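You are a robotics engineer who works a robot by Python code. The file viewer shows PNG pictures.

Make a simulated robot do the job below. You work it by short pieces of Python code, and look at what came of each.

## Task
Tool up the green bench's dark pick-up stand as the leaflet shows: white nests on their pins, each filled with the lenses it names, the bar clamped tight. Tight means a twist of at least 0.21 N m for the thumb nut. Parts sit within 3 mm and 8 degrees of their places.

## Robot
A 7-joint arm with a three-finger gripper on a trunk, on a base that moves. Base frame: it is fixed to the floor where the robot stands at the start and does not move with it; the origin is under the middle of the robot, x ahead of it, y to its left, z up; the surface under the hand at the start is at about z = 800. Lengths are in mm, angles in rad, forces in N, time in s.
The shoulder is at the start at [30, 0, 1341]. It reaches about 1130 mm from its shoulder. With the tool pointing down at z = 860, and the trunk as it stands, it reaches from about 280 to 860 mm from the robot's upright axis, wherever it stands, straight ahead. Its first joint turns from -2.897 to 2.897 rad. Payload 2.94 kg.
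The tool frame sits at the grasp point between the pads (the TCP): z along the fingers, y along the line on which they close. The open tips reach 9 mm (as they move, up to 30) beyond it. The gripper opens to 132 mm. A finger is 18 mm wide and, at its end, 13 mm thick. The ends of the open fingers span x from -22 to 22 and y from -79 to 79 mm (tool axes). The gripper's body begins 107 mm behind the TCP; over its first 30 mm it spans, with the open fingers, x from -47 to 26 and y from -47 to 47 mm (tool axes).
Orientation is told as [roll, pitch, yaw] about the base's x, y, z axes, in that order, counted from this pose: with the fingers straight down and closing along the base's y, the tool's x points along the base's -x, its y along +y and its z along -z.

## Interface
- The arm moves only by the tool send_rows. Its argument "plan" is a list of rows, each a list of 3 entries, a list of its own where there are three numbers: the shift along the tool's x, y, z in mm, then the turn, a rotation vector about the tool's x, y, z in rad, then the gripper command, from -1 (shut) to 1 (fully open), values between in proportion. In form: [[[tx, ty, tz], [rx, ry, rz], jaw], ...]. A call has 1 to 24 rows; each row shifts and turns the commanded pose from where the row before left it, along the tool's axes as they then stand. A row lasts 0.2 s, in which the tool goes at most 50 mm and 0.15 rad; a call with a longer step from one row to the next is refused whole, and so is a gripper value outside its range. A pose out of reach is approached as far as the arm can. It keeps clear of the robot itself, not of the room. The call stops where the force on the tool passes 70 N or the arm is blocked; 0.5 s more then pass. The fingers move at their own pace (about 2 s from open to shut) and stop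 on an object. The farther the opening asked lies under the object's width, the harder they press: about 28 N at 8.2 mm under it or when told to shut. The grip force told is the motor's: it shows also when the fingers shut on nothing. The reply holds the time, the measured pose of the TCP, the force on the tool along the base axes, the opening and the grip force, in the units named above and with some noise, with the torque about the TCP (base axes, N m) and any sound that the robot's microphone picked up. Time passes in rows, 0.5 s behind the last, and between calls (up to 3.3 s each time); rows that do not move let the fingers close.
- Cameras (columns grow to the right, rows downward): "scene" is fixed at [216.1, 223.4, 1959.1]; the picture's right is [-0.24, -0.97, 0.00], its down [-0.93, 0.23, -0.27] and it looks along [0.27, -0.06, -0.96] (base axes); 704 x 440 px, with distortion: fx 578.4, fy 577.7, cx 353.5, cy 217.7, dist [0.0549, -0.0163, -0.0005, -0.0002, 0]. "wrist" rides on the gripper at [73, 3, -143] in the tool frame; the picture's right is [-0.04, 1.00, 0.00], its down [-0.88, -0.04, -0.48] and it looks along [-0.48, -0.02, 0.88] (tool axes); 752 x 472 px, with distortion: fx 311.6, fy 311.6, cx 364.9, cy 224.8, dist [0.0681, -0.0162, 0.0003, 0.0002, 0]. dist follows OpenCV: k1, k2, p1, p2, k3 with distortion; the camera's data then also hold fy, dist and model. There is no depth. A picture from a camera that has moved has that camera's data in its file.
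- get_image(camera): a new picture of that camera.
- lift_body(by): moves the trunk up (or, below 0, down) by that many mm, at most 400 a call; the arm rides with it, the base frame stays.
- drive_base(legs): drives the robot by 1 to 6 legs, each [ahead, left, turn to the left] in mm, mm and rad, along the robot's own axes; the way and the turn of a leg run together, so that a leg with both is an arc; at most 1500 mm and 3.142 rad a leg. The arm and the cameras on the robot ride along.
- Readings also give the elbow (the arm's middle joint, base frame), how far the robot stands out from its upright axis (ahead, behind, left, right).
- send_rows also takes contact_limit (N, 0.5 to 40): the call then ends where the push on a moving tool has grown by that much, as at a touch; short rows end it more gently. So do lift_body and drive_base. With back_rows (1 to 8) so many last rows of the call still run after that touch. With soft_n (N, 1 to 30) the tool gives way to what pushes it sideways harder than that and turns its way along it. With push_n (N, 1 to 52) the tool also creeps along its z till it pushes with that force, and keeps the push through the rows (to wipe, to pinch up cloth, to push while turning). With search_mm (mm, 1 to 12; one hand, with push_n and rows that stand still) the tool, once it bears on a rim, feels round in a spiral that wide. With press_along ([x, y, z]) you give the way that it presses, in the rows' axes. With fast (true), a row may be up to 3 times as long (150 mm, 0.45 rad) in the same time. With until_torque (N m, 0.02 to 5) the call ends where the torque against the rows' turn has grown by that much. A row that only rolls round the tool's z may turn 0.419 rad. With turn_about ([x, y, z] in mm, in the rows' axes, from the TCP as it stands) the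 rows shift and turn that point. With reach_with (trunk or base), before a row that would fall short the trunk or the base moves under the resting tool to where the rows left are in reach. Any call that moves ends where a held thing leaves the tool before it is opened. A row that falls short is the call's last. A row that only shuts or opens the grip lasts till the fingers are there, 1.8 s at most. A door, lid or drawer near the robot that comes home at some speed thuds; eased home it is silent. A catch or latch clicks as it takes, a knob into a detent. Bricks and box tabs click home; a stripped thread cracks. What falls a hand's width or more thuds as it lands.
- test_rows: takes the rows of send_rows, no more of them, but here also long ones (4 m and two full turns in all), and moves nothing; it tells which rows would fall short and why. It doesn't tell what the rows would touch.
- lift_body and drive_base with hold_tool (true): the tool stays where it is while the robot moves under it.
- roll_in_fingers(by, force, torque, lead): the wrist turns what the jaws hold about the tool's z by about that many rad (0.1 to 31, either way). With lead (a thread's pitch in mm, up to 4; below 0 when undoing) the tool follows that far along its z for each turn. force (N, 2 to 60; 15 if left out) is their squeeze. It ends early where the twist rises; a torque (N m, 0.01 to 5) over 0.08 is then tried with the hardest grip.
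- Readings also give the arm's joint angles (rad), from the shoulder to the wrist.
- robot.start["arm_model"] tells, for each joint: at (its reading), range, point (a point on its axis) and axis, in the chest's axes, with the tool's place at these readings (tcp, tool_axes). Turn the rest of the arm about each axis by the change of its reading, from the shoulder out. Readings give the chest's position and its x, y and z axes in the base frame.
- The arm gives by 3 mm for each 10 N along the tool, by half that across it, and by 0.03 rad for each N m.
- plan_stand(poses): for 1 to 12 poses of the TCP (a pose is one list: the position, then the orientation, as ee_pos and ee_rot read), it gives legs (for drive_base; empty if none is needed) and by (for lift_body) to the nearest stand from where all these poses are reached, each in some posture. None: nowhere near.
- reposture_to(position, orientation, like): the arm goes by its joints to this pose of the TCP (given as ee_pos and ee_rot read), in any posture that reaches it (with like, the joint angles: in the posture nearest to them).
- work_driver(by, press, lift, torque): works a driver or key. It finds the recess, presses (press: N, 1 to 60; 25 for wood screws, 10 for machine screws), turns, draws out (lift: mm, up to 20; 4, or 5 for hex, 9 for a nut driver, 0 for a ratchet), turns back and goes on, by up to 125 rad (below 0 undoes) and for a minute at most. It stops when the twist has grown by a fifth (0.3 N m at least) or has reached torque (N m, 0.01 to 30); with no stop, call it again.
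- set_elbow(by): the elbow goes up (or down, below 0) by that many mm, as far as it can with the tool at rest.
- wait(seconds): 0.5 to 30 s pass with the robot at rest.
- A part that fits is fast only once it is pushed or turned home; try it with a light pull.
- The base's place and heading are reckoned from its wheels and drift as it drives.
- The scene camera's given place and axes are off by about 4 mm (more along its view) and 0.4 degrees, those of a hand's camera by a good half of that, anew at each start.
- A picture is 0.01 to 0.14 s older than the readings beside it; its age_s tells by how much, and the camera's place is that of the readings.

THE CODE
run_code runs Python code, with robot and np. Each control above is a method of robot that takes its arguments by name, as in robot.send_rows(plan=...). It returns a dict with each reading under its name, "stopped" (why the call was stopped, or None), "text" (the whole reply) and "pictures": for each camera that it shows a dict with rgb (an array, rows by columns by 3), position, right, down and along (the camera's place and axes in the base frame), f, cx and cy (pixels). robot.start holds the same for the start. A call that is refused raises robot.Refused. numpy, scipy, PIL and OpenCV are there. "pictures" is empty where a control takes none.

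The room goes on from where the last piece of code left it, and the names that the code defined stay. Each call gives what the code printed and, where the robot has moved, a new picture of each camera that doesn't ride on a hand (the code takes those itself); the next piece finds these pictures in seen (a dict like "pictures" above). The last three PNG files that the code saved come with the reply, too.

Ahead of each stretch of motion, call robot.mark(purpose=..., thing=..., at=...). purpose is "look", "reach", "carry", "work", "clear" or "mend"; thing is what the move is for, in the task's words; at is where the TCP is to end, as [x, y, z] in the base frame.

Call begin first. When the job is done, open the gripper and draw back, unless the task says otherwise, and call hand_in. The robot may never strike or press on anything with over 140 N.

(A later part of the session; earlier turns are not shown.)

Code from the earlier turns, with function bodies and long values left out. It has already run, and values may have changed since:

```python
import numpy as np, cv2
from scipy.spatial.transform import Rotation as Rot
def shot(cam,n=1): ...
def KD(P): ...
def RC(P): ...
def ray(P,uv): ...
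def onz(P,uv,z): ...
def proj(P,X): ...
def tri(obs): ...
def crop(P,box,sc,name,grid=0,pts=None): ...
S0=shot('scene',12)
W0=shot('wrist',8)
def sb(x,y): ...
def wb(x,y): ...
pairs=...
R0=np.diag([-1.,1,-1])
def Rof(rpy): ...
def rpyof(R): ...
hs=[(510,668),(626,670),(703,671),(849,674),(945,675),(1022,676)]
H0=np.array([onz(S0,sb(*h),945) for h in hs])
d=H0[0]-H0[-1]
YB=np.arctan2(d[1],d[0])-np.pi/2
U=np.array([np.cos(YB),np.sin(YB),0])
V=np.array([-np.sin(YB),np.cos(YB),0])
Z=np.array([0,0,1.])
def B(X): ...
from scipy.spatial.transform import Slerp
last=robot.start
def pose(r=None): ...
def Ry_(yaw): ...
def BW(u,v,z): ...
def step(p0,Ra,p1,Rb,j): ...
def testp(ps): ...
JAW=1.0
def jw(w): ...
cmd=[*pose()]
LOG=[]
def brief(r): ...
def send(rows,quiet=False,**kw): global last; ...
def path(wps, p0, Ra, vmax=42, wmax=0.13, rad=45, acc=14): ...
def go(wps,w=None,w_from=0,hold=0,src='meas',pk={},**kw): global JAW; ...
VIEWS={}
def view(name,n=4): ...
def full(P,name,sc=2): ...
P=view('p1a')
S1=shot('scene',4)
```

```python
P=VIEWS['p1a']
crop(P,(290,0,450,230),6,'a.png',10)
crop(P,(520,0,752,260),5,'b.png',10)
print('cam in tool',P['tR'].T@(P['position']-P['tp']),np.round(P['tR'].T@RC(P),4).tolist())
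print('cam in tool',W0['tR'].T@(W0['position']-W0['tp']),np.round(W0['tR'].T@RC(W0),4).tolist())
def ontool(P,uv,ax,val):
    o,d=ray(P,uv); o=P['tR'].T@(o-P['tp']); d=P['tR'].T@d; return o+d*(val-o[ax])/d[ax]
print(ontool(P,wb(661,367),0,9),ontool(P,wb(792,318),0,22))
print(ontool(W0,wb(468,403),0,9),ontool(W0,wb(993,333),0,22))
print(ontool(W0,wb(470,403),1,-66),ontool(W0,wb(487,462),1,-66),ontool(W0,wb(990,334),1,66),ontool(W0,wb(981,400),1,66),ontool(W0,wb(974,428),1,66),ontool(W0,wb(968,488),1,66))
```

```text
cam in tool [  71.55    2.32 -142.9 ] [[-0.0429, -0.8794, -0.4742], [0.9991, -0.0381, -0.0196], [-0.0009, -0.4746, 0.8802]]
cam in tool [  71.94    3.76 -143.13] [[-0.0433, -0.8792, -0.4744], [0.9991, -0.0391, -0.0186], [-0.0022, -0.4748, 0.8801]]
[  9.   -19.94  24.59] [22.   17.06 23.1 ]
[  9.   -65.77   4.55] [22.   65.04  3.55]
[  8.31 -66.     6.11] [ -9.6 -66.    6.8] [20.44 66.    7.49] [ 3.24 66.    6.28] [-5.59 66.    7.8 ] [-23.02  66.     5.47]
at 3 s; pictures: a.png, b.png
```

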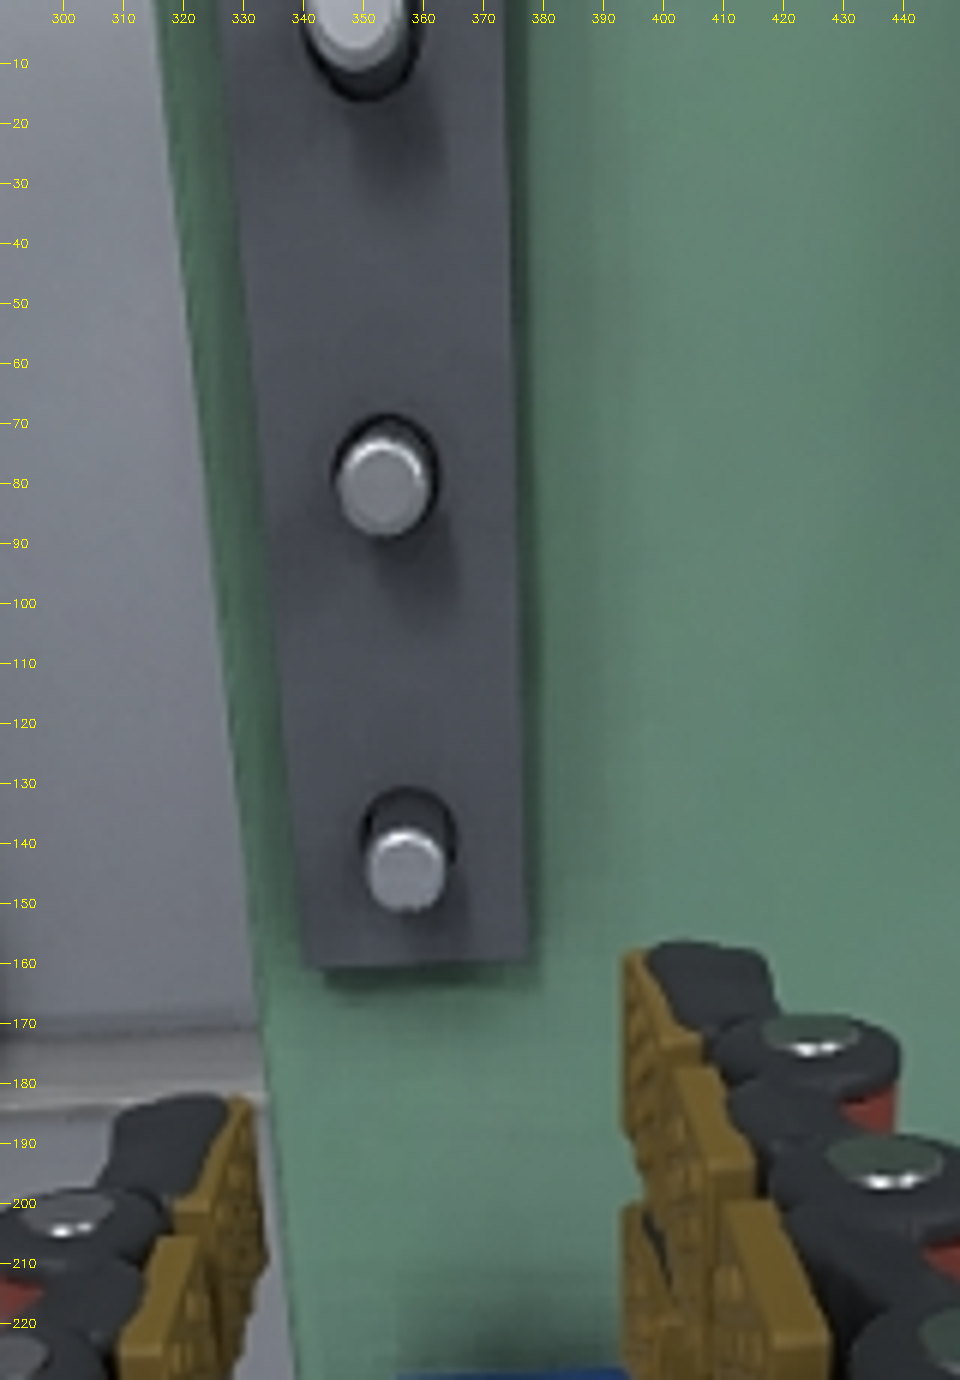

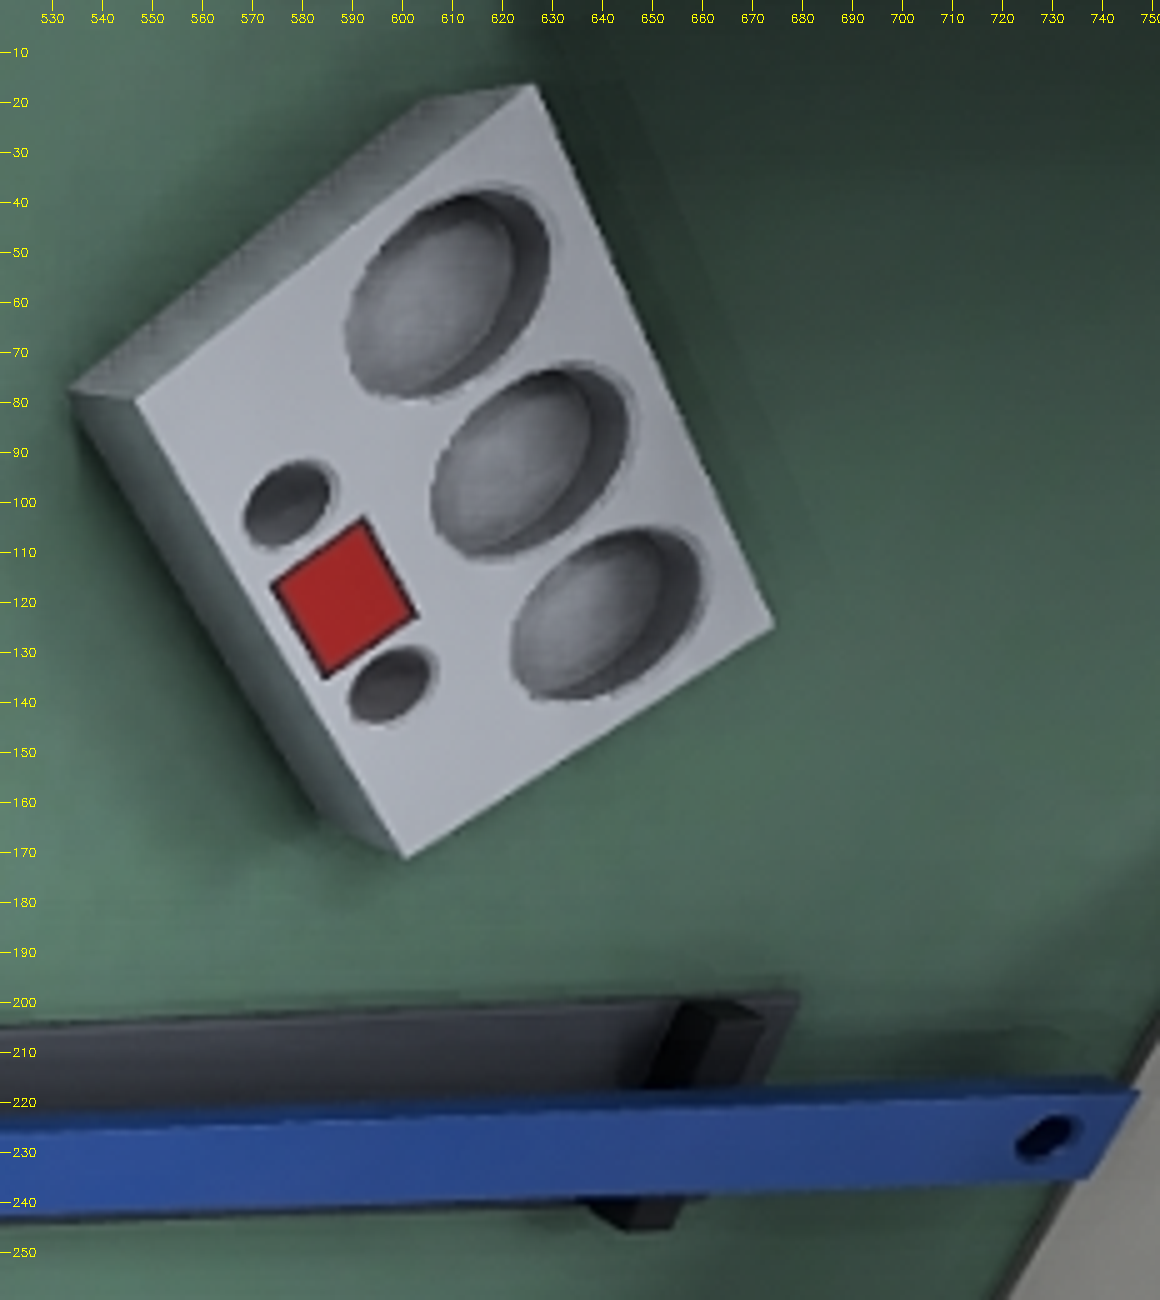

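```python
for i in range(4):
    r=robot.get_image(camera='wrist'); p=r['pictures']['wrist']; print(p['position'],p['right'].tolist(),p['down'].tolist(),r['taken'])
print(r['text'])
print(VIEWS['p1a']['position'],last['ee_pos'])
crop(S0,(390,30,550,200),7,'a.png',10)
crop(W0,(335,120,515,300),7,'b.png',10)
```

```text
[ 498.9 -211.4 1106.4] [0.2925, 0.9563, -0.0011] [0.8418, -0.257, 0.4746] 
[ 498.9 -211.4 1106.4] [0.2925, 0.9563, -0.0011] [0.8418, -0.257, 0.4746] 
[ 498.9 -211.4 1106.4] [0.2925, 0.9563, -0.0011] [0.8418, -0.257, 0.4746] 
[ 498.9 -211.4 1106.4] [0.2925, 0.9563, -0.0011] [0.8418, -0.257, 0.4746] 
taken
[ 498.9 -211.4 1106.4] [567.5, -231.9, 963.5]
at 3 s; pictures: a.png, b.png
```

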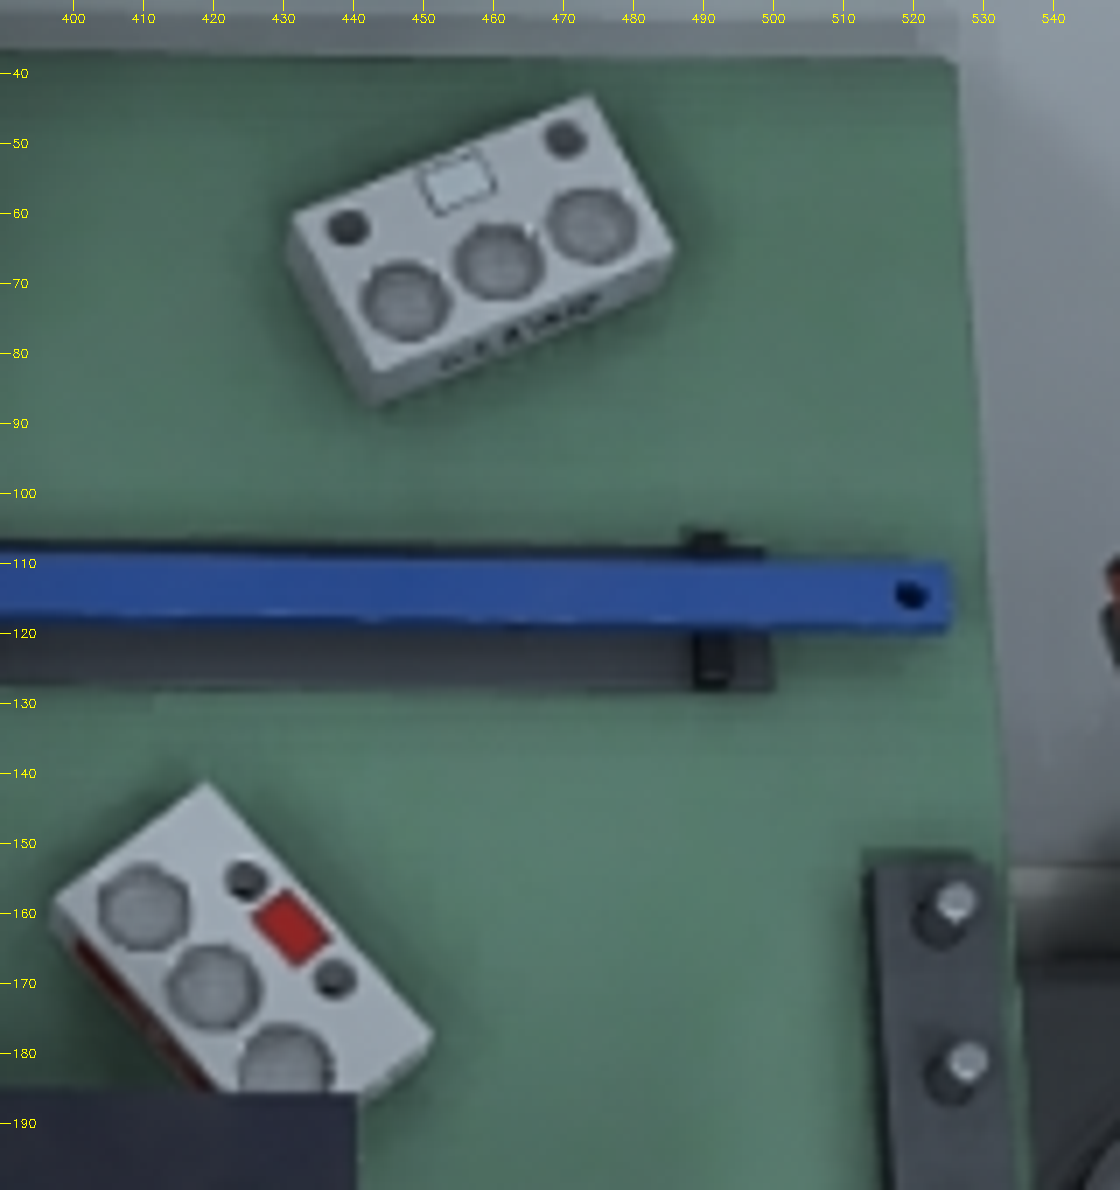

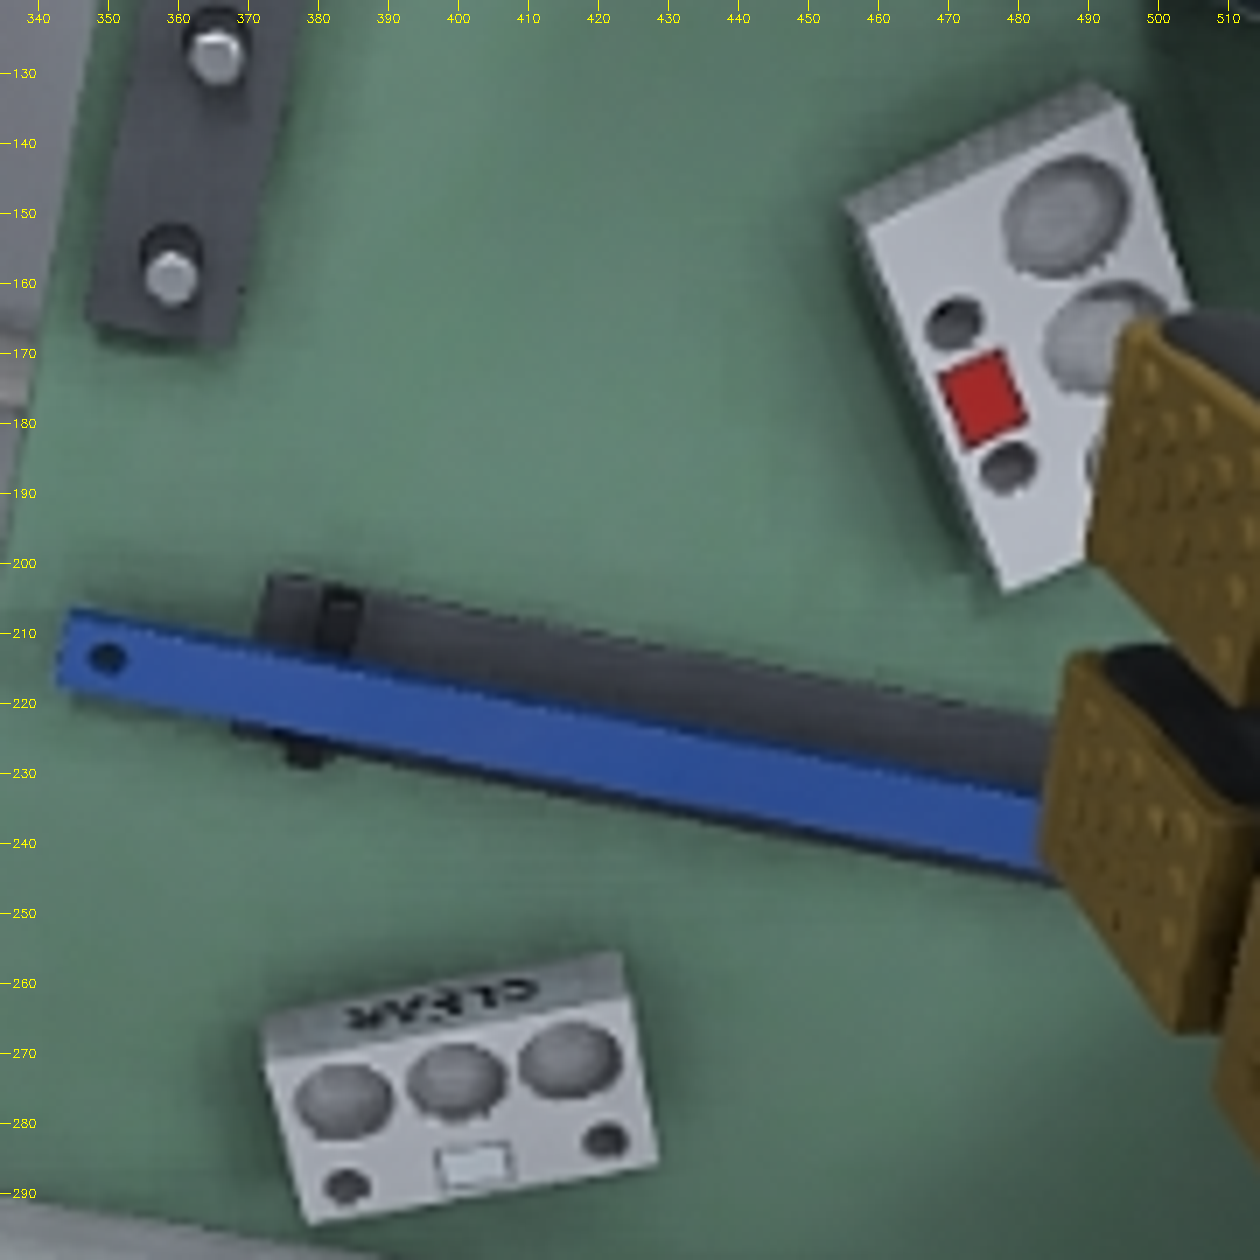

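```python
from scipy.optimize import least_squares
VIEWS['s0']=S0
def cp(x0,y0,sc): return lambda x,y:((x+.5)/sc+x0-.5,(y+.5)/sc+y0-.5)
OBS={}
def ob(name,v,uv,s=0.4): OBS.setdefault(name,{})[v]=(np.array(uv,float),s)
for k,(a,b) in pairs.items():
    if k in('tablecorner','studR'): continue
    ob(k,'s0',sb(*a),.4); ob(k,'w0',wb(*b),.5)
c=cp(390,30,7)
for k,p in {'pin1':(956,901),'pin2':(968,1060),'barR':(911,595),'redlab':(290,928),'redh1':(245,881),'redh2':(335,979),'redc1':(206,780),'redc2':(434,1035),'redc3':(52,901),'clrh1':(348,227),'clrh2':(565,139),'clrlab':(457,182),'clrc1':(292,214),'clrc2':(591,93),'redp1':(143,907),'redp2':(213,987),'clrp1':(406,301),'clrp2':(499,262),'clrp3':(591,225)}.items(): ob(k,'s0',c(*p),.3)
ob('barL','s0',sb(854,325))
c=cp(335,120,7)
for k,p in {'pin1':(171,279),'pin2':(215,59),'barR':(108,658),'redlab':(983,399),'redh1':(1008,467),'redh2':(954,323),'redc1':(1005,593),'redc2':(867,229),'redc4':(1126,104),'redp3':(1067,216),'clrh1':(605,1140),'clrh2':(347,1186),'clrlab':(474,1165),'clrc1':(659,1161),'clrc2':(309,1224),'clrp1':(570,1060),'clrp2':(457,1081),'clrp3':(344,1101)}.items(): ob(k,'w0',c(*p),.3)
c=cp(290,0,6)
ob('pin1','p1a',c(406,876),.3);ob('pin2','p1a',c(382,491),.3)
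c=cp(520,0,5)
for k,p in {'redlab':(345,597),'redh1':(392,685),'redh2':(289,504),'redc1':(405,859),'redc2':(136,399),'redc3':(776,627),'redc4':(534,84),'redp1':(608,613),'redp2':(531,460),'redp3':(450,292),'barL':(1049,1138)}.items(): ob(k,'p1a',c(*p),.4)
ob('barR','p1a',wb(735,480),.4)
CAL={'s':np.zeros(6),'w':np.zeros(6)}
def corr(P,d=None,extra=None):
    if d is None: d=CAL['w'] if 'tp' in P else CAL['s']
    if extra is not None: d=d+extra
    Q=dict(P); M=RC(P); Q['position']=np.array(P['position'])+M@d[:3]; M=M@Rot.from_rotvec(d[3:]).as_matrix()
    Q['right'],Q['down'],Q['along']=M.T; return Q
# finger corners in the tool frame (open hand): (tool x, tool y) known, z free
FING=[('w0',wb(470,403),9,-66),('w0',wb(487,462),-9,-66),('w0',wb(990,334),22,66),('w0',wb(981,400),4,66),('w0',wb(974,428),-4,66),('w0',wb(968,488),-22,66)]
CT=np.array([71.8,3.0,-143.0]); 
def fproj(P,X):
    c=(X-P['position'])@np.array([P['right'],P['down'],P['along']]).T; x=c[:,0]/c[:,2];y=c[:,1]/c[:,2];r2=x*x+y*y;D=P['dist']
    g=1+D[0]*r2+D[1]*r2*r2
    return np.stack([P['f']*(x*g+2*D[2]*x*y+D[3]*(r2+2*x*x))+P['cx'],P['fy']*(y*g+D[2]*(r2+2*y*y)+2*D[3]*x*y)+P['cy']],1)
PTS={}; DV={}; EXTRA=[]
def bundle(show=True):
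    names=[k for k in OBS if len(OBS[k])>=2]; vs=sorted({v for k in names for v in OBS[k] if 'tp' in VIEWS[v]})
    X0=[PTS[k] if k in PTS else tri([(corr(VIEWS[v]),OBS[k][v][0]) for v in OBS[k]])[0] for k in names]
    allv=sorted({v for k in names for v in OBS[k]})
    idx={v:[i for i,k in enumerate(names) if v in OBS[k]] for v in allv}
    uv={v:np.array([OBS[names[i]][v][0] for i in idx[v]]) for v in allv}; sg={v:np.array([OBS[names[i]][v][1] for i in idx[v]])[:,None] for v in allv}
    n0=13+6*len(vs)
    def f(x,det=False):
        s,w=x[:6],x[6:12]; X=x[n0:].reshape(-1,3); r=[s/np.r_[3,3,6,[.005]*3],w/np.r_[1.6,1.6,2.5,[.003]*3]]; D={}
        for v in allv:
            if v in vs:
                e=x[13+6*vs.index(v):19+6*vs.index(v)]; r.append(e/np.r_[[.5]*3,[.0012]*3]); Q=corr(VIEWS[v],w,e)
            else: Q=corr(VIEWS[v],s)
            D[v]=fproj(Q,X[idx[v]])-uv[v]; r.append((D[v]/sg[v]).ravel())
        Q=corr(W0,w); Xf=np.array([[a,b,x[12]] for _,_,a,b in FING]); 
        r.append(((fproj(Q,(Xf-CT)@W0['tR'].T+W0['position'])-np.array([q[1] for q in FING]))/2.5).ravel())
        Xd=dict(zip(names,X))
        for g in EXTRA: r.append(np.atleast_1d(g(Xd)))
        return D if det else np.concatenate(r)
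    x0=np.r_[CAL['s'],CAL['w'],7,np.concatenate([DV.get(v,np.zeros(6)) for v in vs]),np.ravel(X0)]
    xs=np.r_[[1,1,1,.002,.002,.002]*2,1,[1,1,1,.002,.002,.002]*len(vs),np.ones(3*len(names))]
    o=least_squares(f,x0,x_scale=xs,loss='soft_l1',f_scale=2); x=o.x
    CAL['s'],CAL['w']=x[:6],x[6:12]
    for i,v in enumerate(vs): DV[v]=x[13+6*i:19+6*i]
    PTS.update(dict(zip(names,x[n0:].reshape(-1,3))))
    sd=np.sqrt(np.diag(np.linalg.inv(o.jac.T@o.jac)))
    print('scene',np.round(x[:3],2),np.round(x[3:6]*1e3,2),'wrist',np.round(x[6:9],2),np.round(x[9:12]*1e3,2),'sd',sd[6:9],sd[9:12]*1e3,'tipz',round(x[12],1))
    D=f(x,True)
    for v in allv:
        e=np.linalg.norm(D[v],axis=1); print(v,'rms %.2f'%np.sqrt((e**2).mean()),'worst',names[idx[v][e.argmax()]],round(e.max(),2),(np.round(DV[v]*[1,1,1,1e3,1e3,1e3],1) if v in vs else ''))
    if show:
        for i,k in enumerate(names):
            if show is True or any(k.startswith(s) for s in show): print(k,PTS[k],'B',B(PTS[k]),'sd',sd[n0+3*i:n0+3*i+3])
bundle()
```

```text
scene [2.15 0.7  3.54] [-3.11  5.41 -1.83] wrist [ 1.12 -0.72 -1.84] [-2.42 -2.12  0.25] sd [0.69 1.16 2.08] [2.41 2.49 2.45] tipz 5.2
p1a rms 0.16 worst redc3 0.31 [ 0.2 -0.4  0.1  0.6 -0.1  0.7]
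s0 rms 0.18 worst redc3 0.56 
w0 rms 0.12 worst pin1 0.32 [-0.2  0.4 -0.1 -1.1 -0.4 -0.6]
pin1 [ 561.94 -237.17  831.98] B [603.59 -87.77 831.98] sd [1.26 0.94 3.78]
pin2 [ 513.01 -224.73  832.87] B [553.11 -88.06 832.87] sd [1.06 0.88 3.36]
pin3 [ 464.33 -211.67  833.29] B [502.71 -87.71 833.29] sd [1.2  1.13 4.01]
pin4 [ 415.72 -199.13  832.06] B [452.5  -87.83 832.06] sd [1.14 1.12 3.84]
pin5 [ 367.76 -186.8   831.56] B [402.99 -88.   831.56] sd [1.16 1.13 3.68]
nutR [399.41 -78.18 815.43] B [406.21  25.09 815.43] sd [1.21 1.23 3.52]
nutL [641.28 207.2  817.31] B [568.29 362.25 817.31] sd [1.92 2.04 3.65]
h6 [477.02  62.23 951.28] B [445.9  180.53 951.28] sd [1.21 1.4  2.87]
h5 [486.73 100.75 951.2 ] B [445.59 220.26 951.2 ] sd [1.28 1.52 2.88]
h4 [499.35 148.86 951.27] B [445.66 270.   951.27] sd [1.36 1.67 2.91]
barR [ 662.36 -258.49  823.35] B [706.14 -83.07 823.35] sd [1.82 1.11 3.8 ]
redlab [601.48 -45.41 826.05] B [593.49 107.76 826.05] sd [1.33 1.18 3.05]
amblab [683.11 320.81 826.74] B [580.11 482.74 826.74] sd [2.2  2.5  3.76]
clrlab [ 829.45 -163.1   826.  ] B [843.77  51.38 826.  ] sd [2.4  1.25 3.79]
standcorner [509.1  -20.13 952.6 ] B [497.72 108.93 952.6 ] sd [1.16 1.17 2.91]
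redh1 [619.73 -36.74 824.81] B [608.95 120.77 824.81] sd [1.38 1.2  3.07]
redh2 [583.18 -54.17 825.41] B [577.98  94.68 825.41] sd [1.28 1.15 3.04]
redc1 [653.16 -33.63 825.78] B [640.53 132.2  825.78] sd [1.48 1.22 3.1 ]
redc2 [559.25 -77.35 826.17] B [560.68  66.21 826.17] sd [1.21 1.1  3.04]
redc3 [628.11  20.96 825.44] B [602.51 178.71 825.44] sd [1.47 1.39 3.06]
clrh1 [ 822.27 -125.69  825.73] B [827.39  85.78 825.73] sd [2.32 1.25 3.72]
clrh2 [ 835.76 -200.04  826.09] B [859.19  17.23 826.09] sd [2.49 1.27 3.88]
clrc1 [ 830.69 -109.89  825.68] B [831.55 103.18 825.68] sd [2.34 1.28 3.71]
clrc2 [ 848.01 -211.61  828.16] B [873.96   9.12 828.16] sd [2.57 1.3  3.91]
redp1 [617.8   -4.6  825.41] B [598.98 151.38 825.41] sd [1.41 1.31 3.06]
redp2 [588.54 -18.27 825.08] B [574.12 130.77 825.08] sd [1.33 1.27 3.04]
clrp1 [ 793.72 -136.44  825.16] B [802.48  68.17 825.16] sd [2.2  1.21 3.71]
clrp2 [ 799.79 -168.21  825.21] B [816.36  38.96 825.21] sd [2.27 1.21 3.77]
clrp3 [ 806.22 -200.23  824.02] B [830.66   9.59 824.02] sd [2.36 1.23 3.87]
barL [750.7   84.21 823.98] B [705.19 270.83 823.98] sd [1.96 1.7  3.26]
redc4 [534.43 -23.24 825.59] B [523.01 112.31 825.59] sd [1.25 1.51 3.27]
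redp3 [558.94 -32.18 825.31] B [548.98 109.84 825.31] sd [1.32 1.58 3.45]
at 3 s; pictures: none, as the robot has not moved
```

```python
go([([562,-237.2,875],Ry_(YB))],w=32,hold=2)
P=view('p1b'); full(P,'a.png'); crop(P,(280,40,450,240),6,'b.png',10,pts=proj(corr(P),[PTS['pin1'],PTS['pin2']]))
print('cam in tool',P['tR'].T@(P['position']-P['tp']))
```

```text
t 4.7 pos [ 560.9 -235.1  874.9] B [602.06 -86.02 874.9 ] rot [0.0, 0.001, -0.255] F [0.6, -0.4, -0.8] T [0.04, 0.02, 0.03] w 31.6 ff 0.1 stop None
    ['mean force: [0.13, -0.12, -0.25]', "joints allow a turn about the tool's z of: [3.142, -2.793]"]
cam in tool [  72.52    4.49 -143.13]
at 5 s; pictures: scene, a.png, b.png
```

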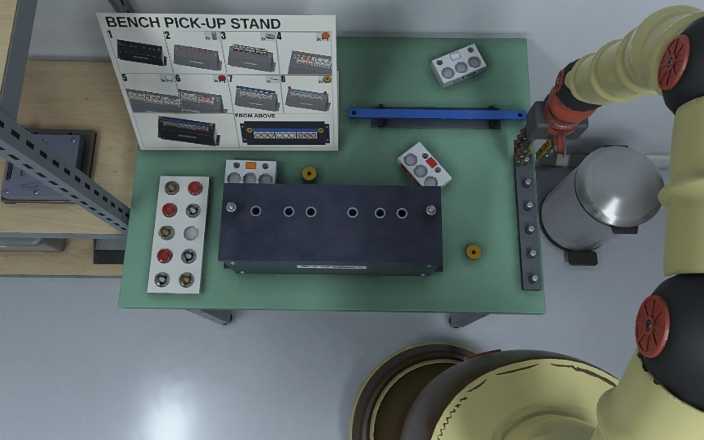

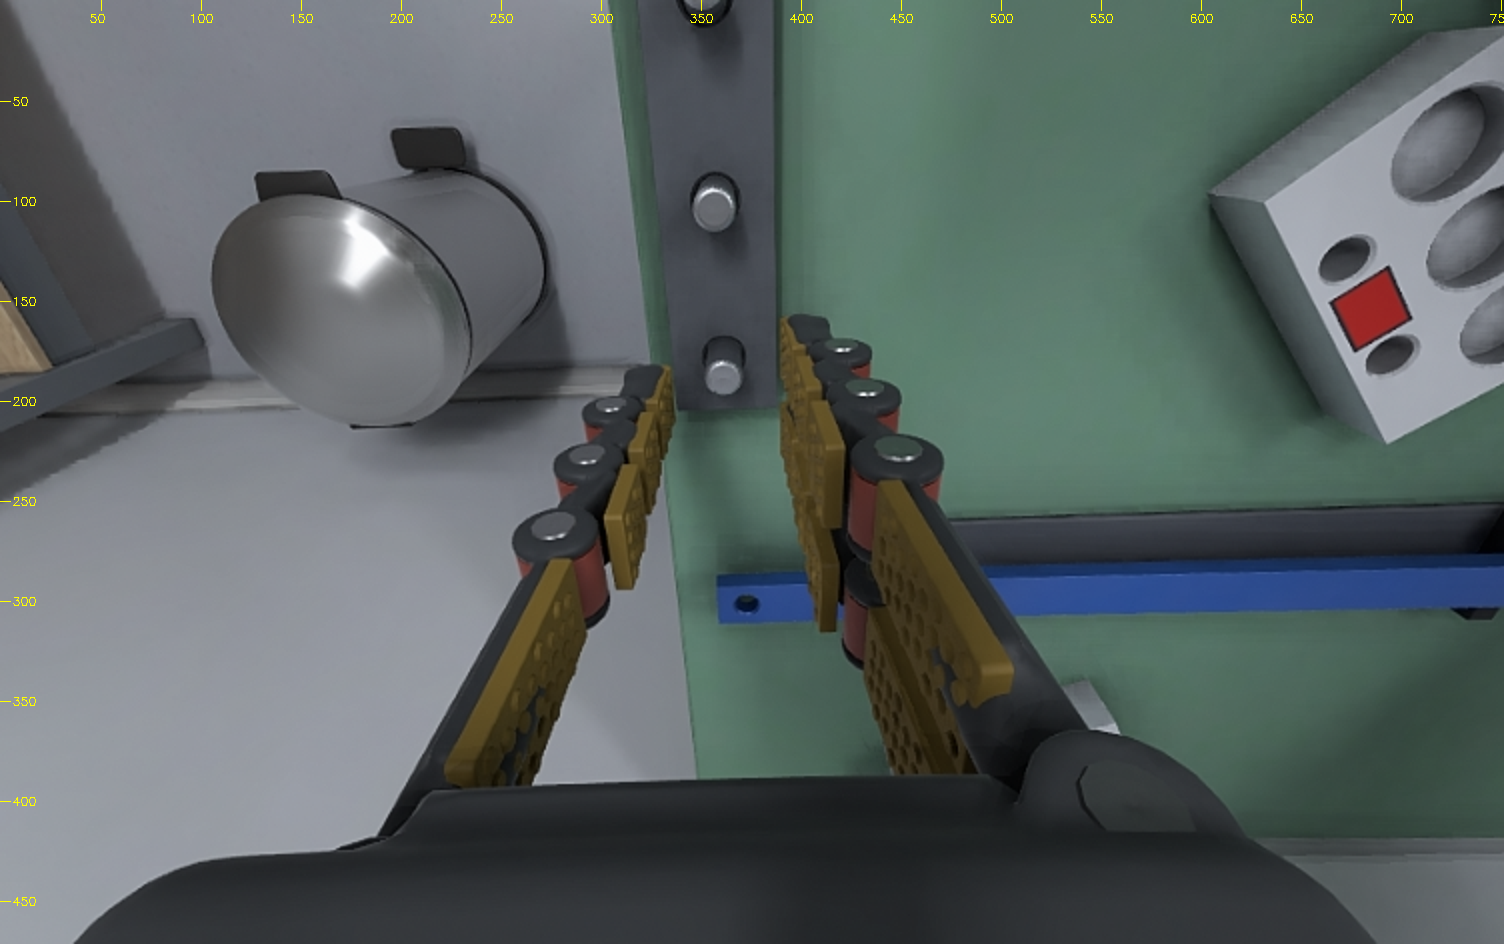

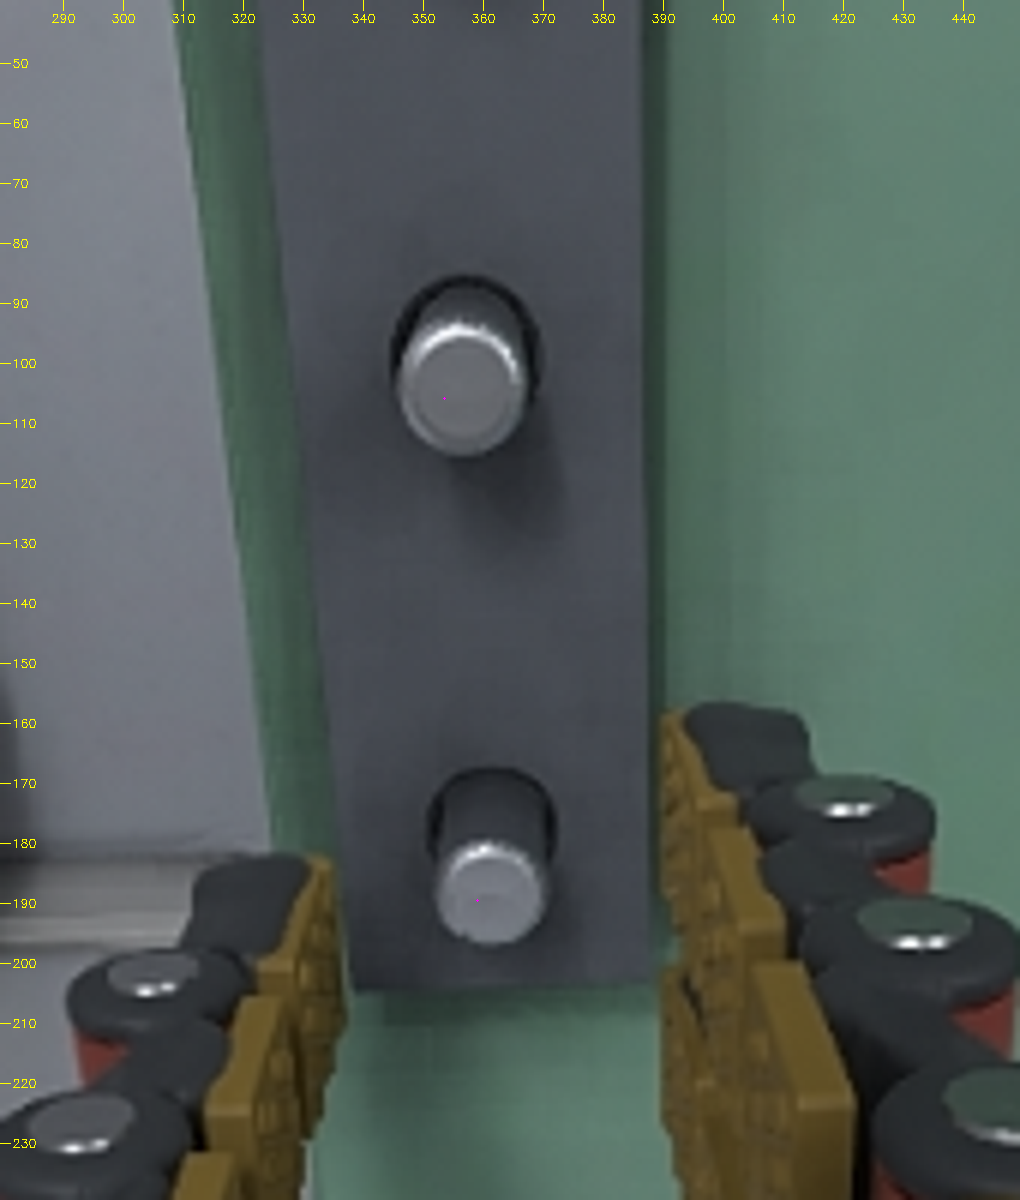

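```python
CT=np.array([72.5,3.3,-143.0])
def camtp(P):
    Rc=np.array([[-0.0431,-0.8793,-0.4743],[0.9991,-0.0386,-0.0191],[-0.0015,-0.4747,0.8802]])
    R=RC(P)@Rc.T; return P['position']-R@CT, rpyof(R)
print(camtp(VIEWS['p1b']),last['ee_pos'],last['joint angles'],last['chest position'],last['robot x, y, heading'])
for i in range(3):
    r=robot.wait(seconds=0.5); last=r; p=robot.get_image(camera='wrist')['pictures']['wrist']
    a,b=camtp(p); print(r['time'],r['ee_pos'],r['ee_rot'],a,np.round(b,4).tolist(),r['joint angles'],r['chest position'],r['robot x, y, heading'])
```

```text
(array([ 561.12, -234.16,  875.02]), array([-0.  ,  0.  , -0.26])) [560.9, -235.1, 874.9] [0.419, 0.757, 0.581, 1.417, 0.005, 0.382, -0.169] [7.6, -1.8, 1340.0] [0.3, -2.3, 0.004]
5.2 [561.1, -235.3, 874.8] [0.0, 0.001, -0.255] [ 561.25 -234.36  875.03] [-0.0007, 0.0008, -0.2568] [0.419, 0.757, 0.579, 1.417, 0.005, 0.382, -0.169] [7.6, -1.9, 1340.0] [0.3, -2.3, 0.004]
5.7 [561.0, -235.2, 874.9] [0.0, 0.001, -0.255] [ 561.15 -234.36  875.04] [-0.0007, 0.0008, -0.2567] [0.419, 0.757, 0.581, 1.417, 0.005, 0.382, -0.169] [7.6, -1.9, 1340.0] [0.3, -2.3, 0.004]
6.2 [561.0, -235.2, 874.9] [0.0, 0.001, -0.255] [ 561.26 -234.36  875.14] [-0.0007, 0.0007, -0.2567] [0.419, 0.757, 0.581, 1.417, 0.005, 0.382, -0.169] [7.6, -1.9, 1340.0] [0.3, -2.3, 0.004]
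at 6 s; pictures: scene
```

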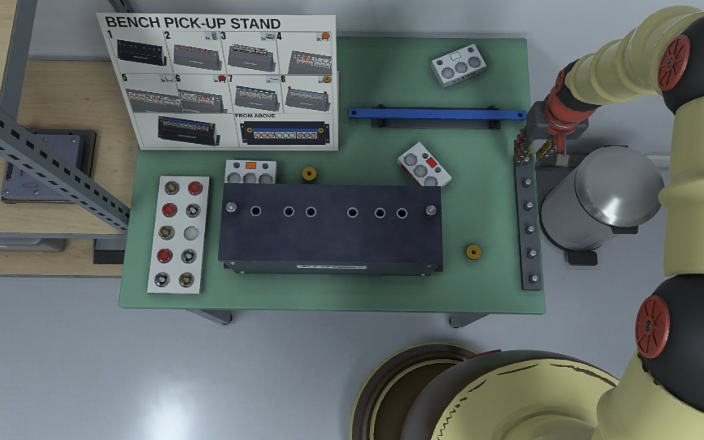

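```python
c=cp(280,40,6)
ob('pin1','p1b',c(491,897),.3);ob('pin2','p1b',c(463,393),.3)
for k,p in {'redlab':(1371,309),'redh1':(1391,354),'redh2':(1346,258),'redc1':(1388,443),'redc2':(1264,203),'barR':(747,604)}.items(): ob(k,'p1b',wb(*p),.5)
CT=np.array([71.94,3.76,-143.13])
bundle(['pin','red'])
RCT=np.array([[-0.0431,-0.8793,-0.4743],[0.9991,-0.0386,-0.0191],[-0.0015,-0.4747,0.8802]])
for k,P in VIEWS.items():
    if 'tp' in P:
        print(k,np.round(Rot.from_matrix(RCT.T@P['tR'].T@RC(P)).as_rotvec()*1e3,2),RCT.T@(P['tR'].T@(P['position']-P['tp'])-[72,3.3,-143]))
```

```text
scene [1.79 0.67 3.19] [-3.03  5.19 -1.13] wrist [ 0.12 -0.57 -1.58] [-2.24 -0.24  0.88] sd [0.65 1.14 2.03] [2.16 2.16 2.44] tipz 5.1
p1a rms 0.21 worst redc3 0.32 [ 0.8 -0.5  0.2  0.6  0.3  1. ]
p1b rms 0.24 worst redc2 0.44 [-0.6  0.1 -0.1  0.  -0.2 -0.3]
s0 rms 0.18 worst redc3 0.58 
w0 rms 0.13 worst pin1 0.32 [-0.1  0.3 -0.1 -1.1 -0.2 -0.4]
pin1 [ 562.2  -236.97  831.41] B [603.79 -87.51 831.41] sd [1.1  0.78 3.09]
pin2 [ 513.2  -224.35  832.24] B [553.19 -87.65 832.24] sd [0.9  0.75 3.05]
pin3 [ 464.55 -211.45  832.45] B [502.86 -87.44 832.45] sd [1.09 1.03 3.74]
pin4 [ 415.88 -198.89  831.17] B [452.6  -87.56 831.17] sd [1.01 1.02 3.57]
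pin5 [ 367.85 -186.54  830.65] B [403.   -87.73 830.65] sd [1.01 1.04 3.41]
redlab [601.84 -44.94 825.58] B [593.71 108.32 825.58] sd [1.11 0.98 2.61]
redh1 [619.96 -36.29 824.63] B [609.07 121.26 824.63] sd [1.15 1.   2.63]
redh2 [583.37 -53.77 825.3 ] B [578.08  95.11 825.3 ] sd [1.08 0.96 2.6 ]
redc1 [653.26 -33.22 825.88] B [640.51 132.62 825.88] sd [1.22 1.02 2.65]
redc2 [559.72 -76.92 825.49] B [561.02  66.74 825.49] sd [1.03 0.93 2.61]
redc3 [628.36  21.43 825.47] B [602.64 179.22 825.47] sd [1.27 1.17 2.71]
redp1 [618.05  -4.14 825.36] B [599.12 151.88 825.36] sd [1.22 1.11 2.7 ]
redp2 [588.78 -17.82 824.94] B [574.24 131.26 824.94] sd [1.15 1.08 2.69]
redc4 [534.62 -22.83 825.46] B [523.09 112.75 825.46] sd [1.1  1.4  3.03]
redp3 [559.15 -31.77 825.17] B [549.08 110.29 825.17] sd [1.17 1.48 3.21]
w0 [-0.09  0.48  0.53] [ 0.46  0.09 -0.1 ]
p1a [ 0.15 -0.44 -0.48] [-0.96  0.39  0.32]
p1b [-0.04 -1.45  1.08] [ 1.17 -0.44 -0.38]
at 6 s; pictures: none, as the robot has not moved
```

```python
u_,_,vt_=np.linalg.svd(RCT); RCT=u_@vt_; CT=np.array([72.3,3.2,-143.0])
def fromtcp(P):
    P.setdefault('told',(np.array(P['position']),RC(P)))
    P['position']=P['tp']+P['tR']@CT; P['right'],P['down'],P['along']=(P['tR']@RCT).T; return P
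for k,P in VIEWS.items():
    if 'tp' in P: fromtcp(P)
def view(name,n=4):
    P=shot('wrist',n); P['tp'],P['tR']=pose(); P['w']=last['width']; fromtcp(P); VIEWS[name]=P; return P
DV.clear(); bundle(['pin','h','red'])
def cv(name): return corr(VIEWS[name],None,DV.get(name))
def zalong(Q,X,uv):
    o,d=ray(Q,uv); t=((X-o)[:2]@d[:2])/(d[:2]@d[:2]); return o+t*d
Q=cv('p1b'); c=cp(280,40,6)
print('rack',zalong(Q,PTS['pin1'],c(492,829)),zalong(Q,PTS['pin2'],c(465,352)))
print('pin dia',np.linalg.norm(onz(Q,c(398,385),831)-onz(Q,c(529,385),831)),'hole',np.linalg.norm(onz(Q,c(389,355),812)-onz(Q,c(542,355),812)))
for uv,x in [(c(329,860),9),(c(348,990),-9),(c(664,712),22),(c(663,865),4),(c(662,972),-4)]:
    print(ontool(Q,uv,0,x),ontool(Q,uv,1,15.8*(1 if uv[0]>360 else -1)))
# nest bottom corner -> table height
print(zalong(cv('p1b'),PTS['redc2'],wb(1209,193)),zalong(cv('p1a'),PTS['redc2'],cp(520,0,5)(68,387)))
```

```text
scene [1.91 1.02 3.23] [-2.66  4.97 -1.94] wrist [ 0.71 -0.4  -1.37] [-3.34 -0.02  0.65] sd [0.65 1.13 2.01] [2.24 2.13 2.43] tipz 5.3
p1a rms 0.20 worst redc3 0.32 [-0.1 -0.3  0.4  0.2 -0.7  0.2]
p1b rms 0.24 worst redc2 0.45 [ 0.  -0.1 -0.2  0.3  0.2  0.3]
s0 rms 0.19 worst redc3 0.58 
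w0 rms 0.13 worst pin1 0.3 [ 0.   0.4 -0.2 -1.1  0.4 -0.3]
pin1 [ 562.49 -236.68  831.84] B [604.   -87.16 831.84] sd [1.09 0.73 3.06]
pin2 [ 513.58 -224.14  832.7 ] B [553.51 -87.36 832.7 ] sd [0.89 0.7  3.03]
pin3 [ 464.92 -211.3   832.68] B [503.19 -87.2  832.68] sd [1.09 1.01 3.72]
pin4 [ 416.28 -198.79  831.34] B [452.96 -87.37 831.34] sd [1.01 0.99 3.55]
pin5 [ 368.27 -186.49  830.75] B [403.4  -87.57 830.75] sd [1.01 1.01 3.4 ]
h6 [477.34  62.79 951.04] B [446.07 181.16 951.04] sd [1.12 1.18 2.63]
h5 [487.02 101.35 951.09] B [445.71 220.91 951.09] sd [1.19 1.27 2.63]
h4 [499.6  149.5  951.32] B [445.74 270.68 951.32] sd [1.27 1.39 2.65]
redlab [602.06 -44.73 825.74] B [593.87 108.58 825.74] sd [1.11 0.94 2.59]
redh1 [620.15 -36.08 824.84] B [609.2  121.51 824.84] sd [1.15 0.97 2.6 ]
redh2 [583.62 -53.57 825.41] B [578.26  95.37 825.41] sd [1.07 0.93 2.58]
redc1 [653.42 -32.99 826.15] B [640.61 132.89 826.15] sd [1.22 0.98 2.63]
redc2 [560.   -76.72 825.53] B [561.25  67.01 825.53] sd [1.02 0.89 2.59]
redc3 [628.57  21.63 825.55] B [602.79 179.48 825.55] sd [1.26 1.14 2.68]
redp1 [618.28  -3.94 825.47] B [599.28 152.14 825.47] sd [1.21 1.08 2.68]
redp2 [589.02 -17.64 825.05] B [574.42 131.5  825.05] sd [1.15 1.04 2.67]
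redc4 [534.89 -22.67 825.52] B [523.31 112.97 825.52] sd [1.09 1.38 3.02]
redp3 [559.4  -31.62 825.3 ] B [549.29 110.5  825.3 ] sd [1.17 1.46 3.2 ]
rack [ 562.46 -236.76  810.74] [ 513.42 -224.45  802.76]
pin dia 12.286268578677879 hole 15.677126930875765
[  9.   -16.22  26.99] [ 10.32 -15.8   23.48]
[ -9.   -16.61  36.  ] [ -5.78 -15.8   28.95]
[22.   16.31 27.45] [24.12 15.8  20.39]
[ 4.   16.68 34.84] [ 8.83 15.8  22.38]
[-4.   15.93 26.3 ] [-3.16 15.8  24.45]
[560.   -76.71 802.63] [559.47 -76.47 802.22]
at 6 s; pictures: none, as the robot has not moved
```

```python
robot.mark(purpose='reach',thing='first pin',at=[562.3,-237.3,847])
r=go([([562.3,-237.4,847],Ry_(YB))],hold=2,contact_limit=8)
P=view('p1c'); crop(P,(280,110,450,260),6,'a.png',10,pts=proj(corr(P),[PTS['pin1']]))
```

```text
t 8.0 pos [ 564.2 -239.2  846.1] B [606.29 -89.16 846.1 ] rot [0.0, 0.001, -0.255] F [-0.7, -0.2, -0.3] T [-0.03, -0.03, 0.02] w 31.6 ff 0.0 stop None
    ['mean force: [-0.08, -0.28, -0.24]', "joints allow a turn about the tool's z of: [3.142, -2.793]"]
at 8 s; pictures: scene, a.png
```

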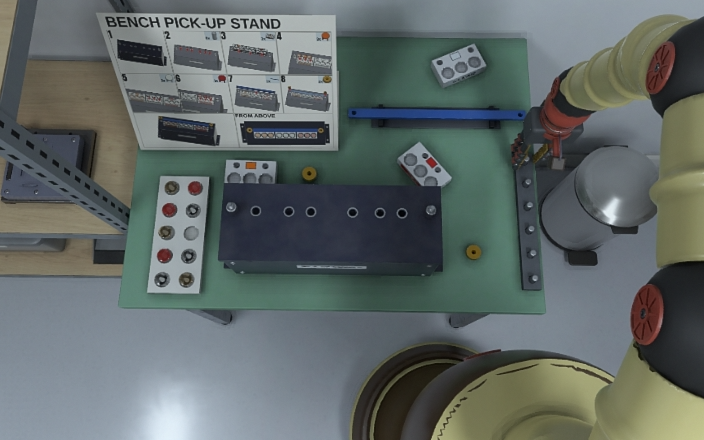

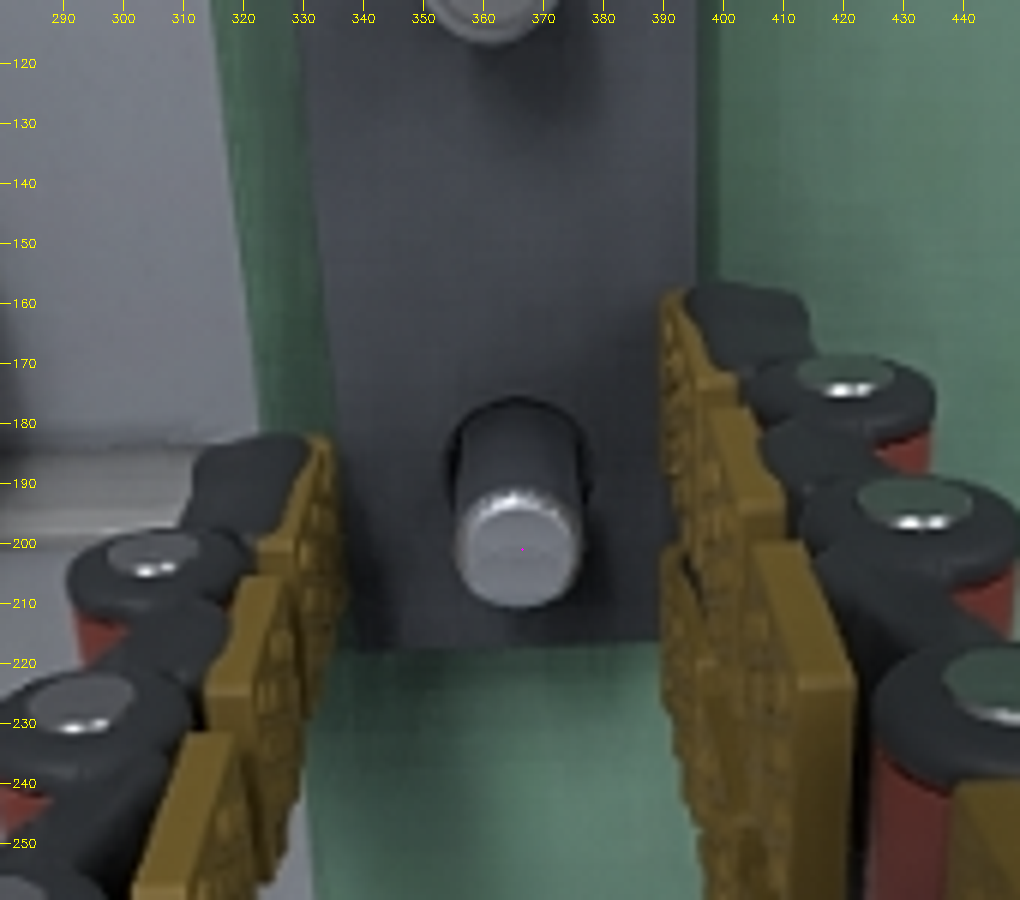

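```python
def sync(): cmd[:]=list(pose())
cmd[:]=[np.array([564.0,-239.2,846.4]),Ry_(YB)]
def mv(wps,**kw): return go(wps,src='cmd',**kw)
def grip(w,n=1,**kw):
    global JAW; JAW=jw(w); return send([[[0,0,0],[0,0,0],JAW]]*n,**kw)
r=mv([([562.3,-237.4,847],None)],w=2,hold=5)
P=view('p1d'); crop(P,(300,130,430,260),7,'a.png',10,pts=proj(corr(P),[PTS['pin1']]))
```

```text
t 9.3 pos [ 562.5 -236.3  847.2] B [603.91 -86.78 847.2 ] rot [0.0, 0.002, -0.255] F [-0.4, 0.3, -1.1] T [-0.01, 0.0, -0.01] w 9.9 ff 28.3 stop None
    ['mean force: [-0.31, 0.36, 0.07]', "joints allow a turn about the tool's z of: [3.142, -2.793]"]
at 9 s; pictures: scene, a.png
```

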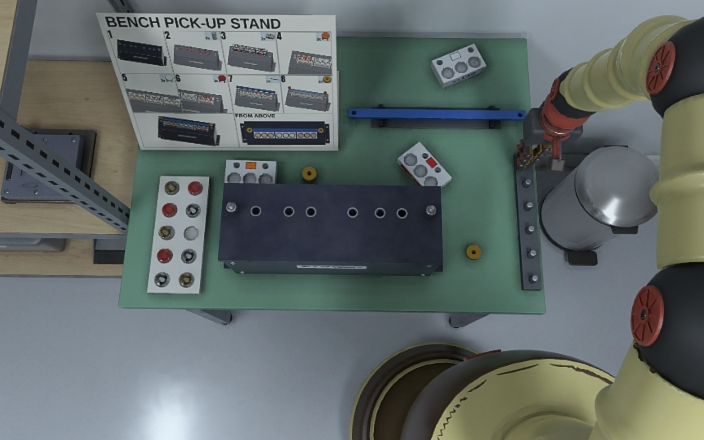

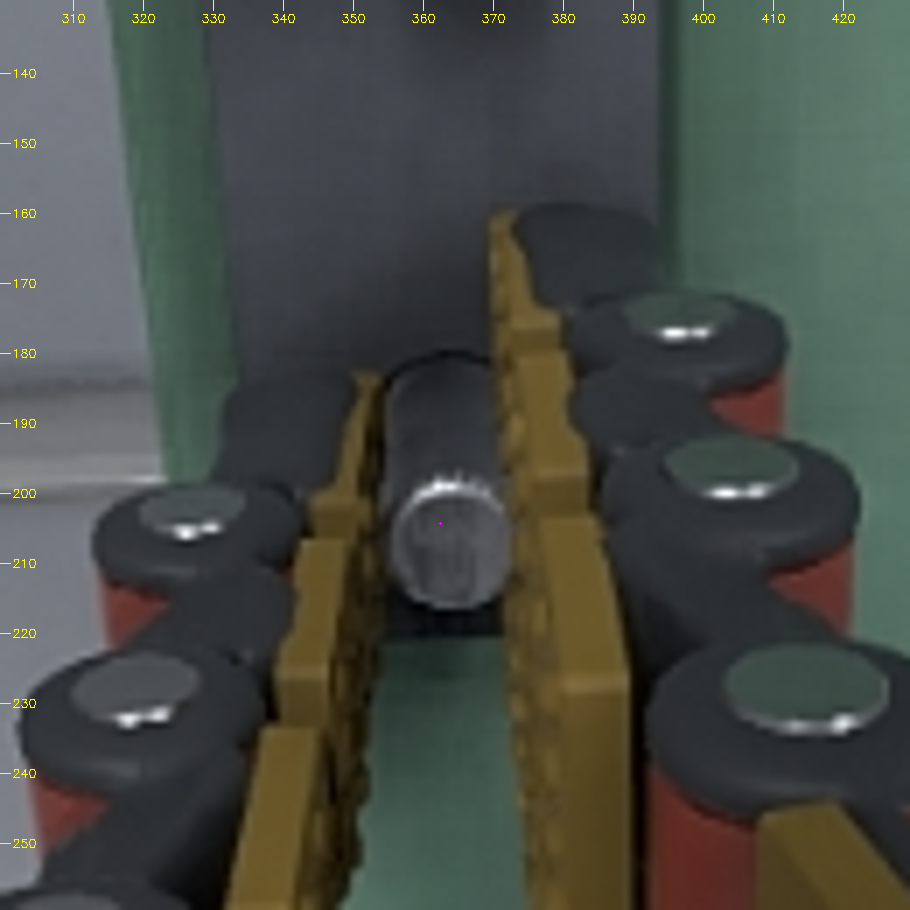

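```python
for i,h in enumerate(hs): ob('h%d'%(i+1),'s0',sb(*h),.3)
HH=np.array([onz(cv('s0'),sb(*h),951.1) for h in hs]); print(B(HH))
robot.mark(purpose='carry',thing='first pin',at=[*HH[0][:2],985])
p=cmd[0].copy()
r=mv([(p+[0,0,35],None)],pk=dict(acc=6))
r=mv([(p+[0,0,110],None),(BW(540,90,1055),None),(BW(446,400,1055),None),([*HH[0][:2],1025],None)],hold=2,pk=dict(rad=70))
P=view('h1a'); full(P,'a.png'); crop(P,(300,130,430,260),7,'b.png',10,pts=proj(corr(P),HH))
```

```text
[[445.72 445.6  951.1 ]
 [445.75 385.84 951.1 ]
 [445.95 346.11 951.1 ]
 [445.72 270.65 951.1 ]
 [446.08 221.03 951.1 ]
 [446.27 181.24 951.1 ]]
t 10.6 pos [ 560.8 -235.8  882.3] B [602.14 -86.73 882.3 ] rot [0.0, 0.002, -0.255] F [-0.8, 0.8, 0.2] T [-0.02, 0.0, 0.0] w 9.9 ff 27.7 stop None
    ["joints allow a turn about the tool's z of: [3.142, -2.793]"]
t 15.4 pos [ 544.2  319.7 1026.5] B [ 445.97  446.63 1026.5 ] rot [0.002, -0.001, -0.253] F [-0.2, -0.4, 0.8] T [0.01, 0.01, 0.0] w 9.9 ff 27.7 stop None
    ['mean force: [-0.16, 0.15, -0.35]', "joints allow a turn about the tool's z of: [2.094, -3.665]"]
at 15 s; pictures: scene, a.png, b.png
```

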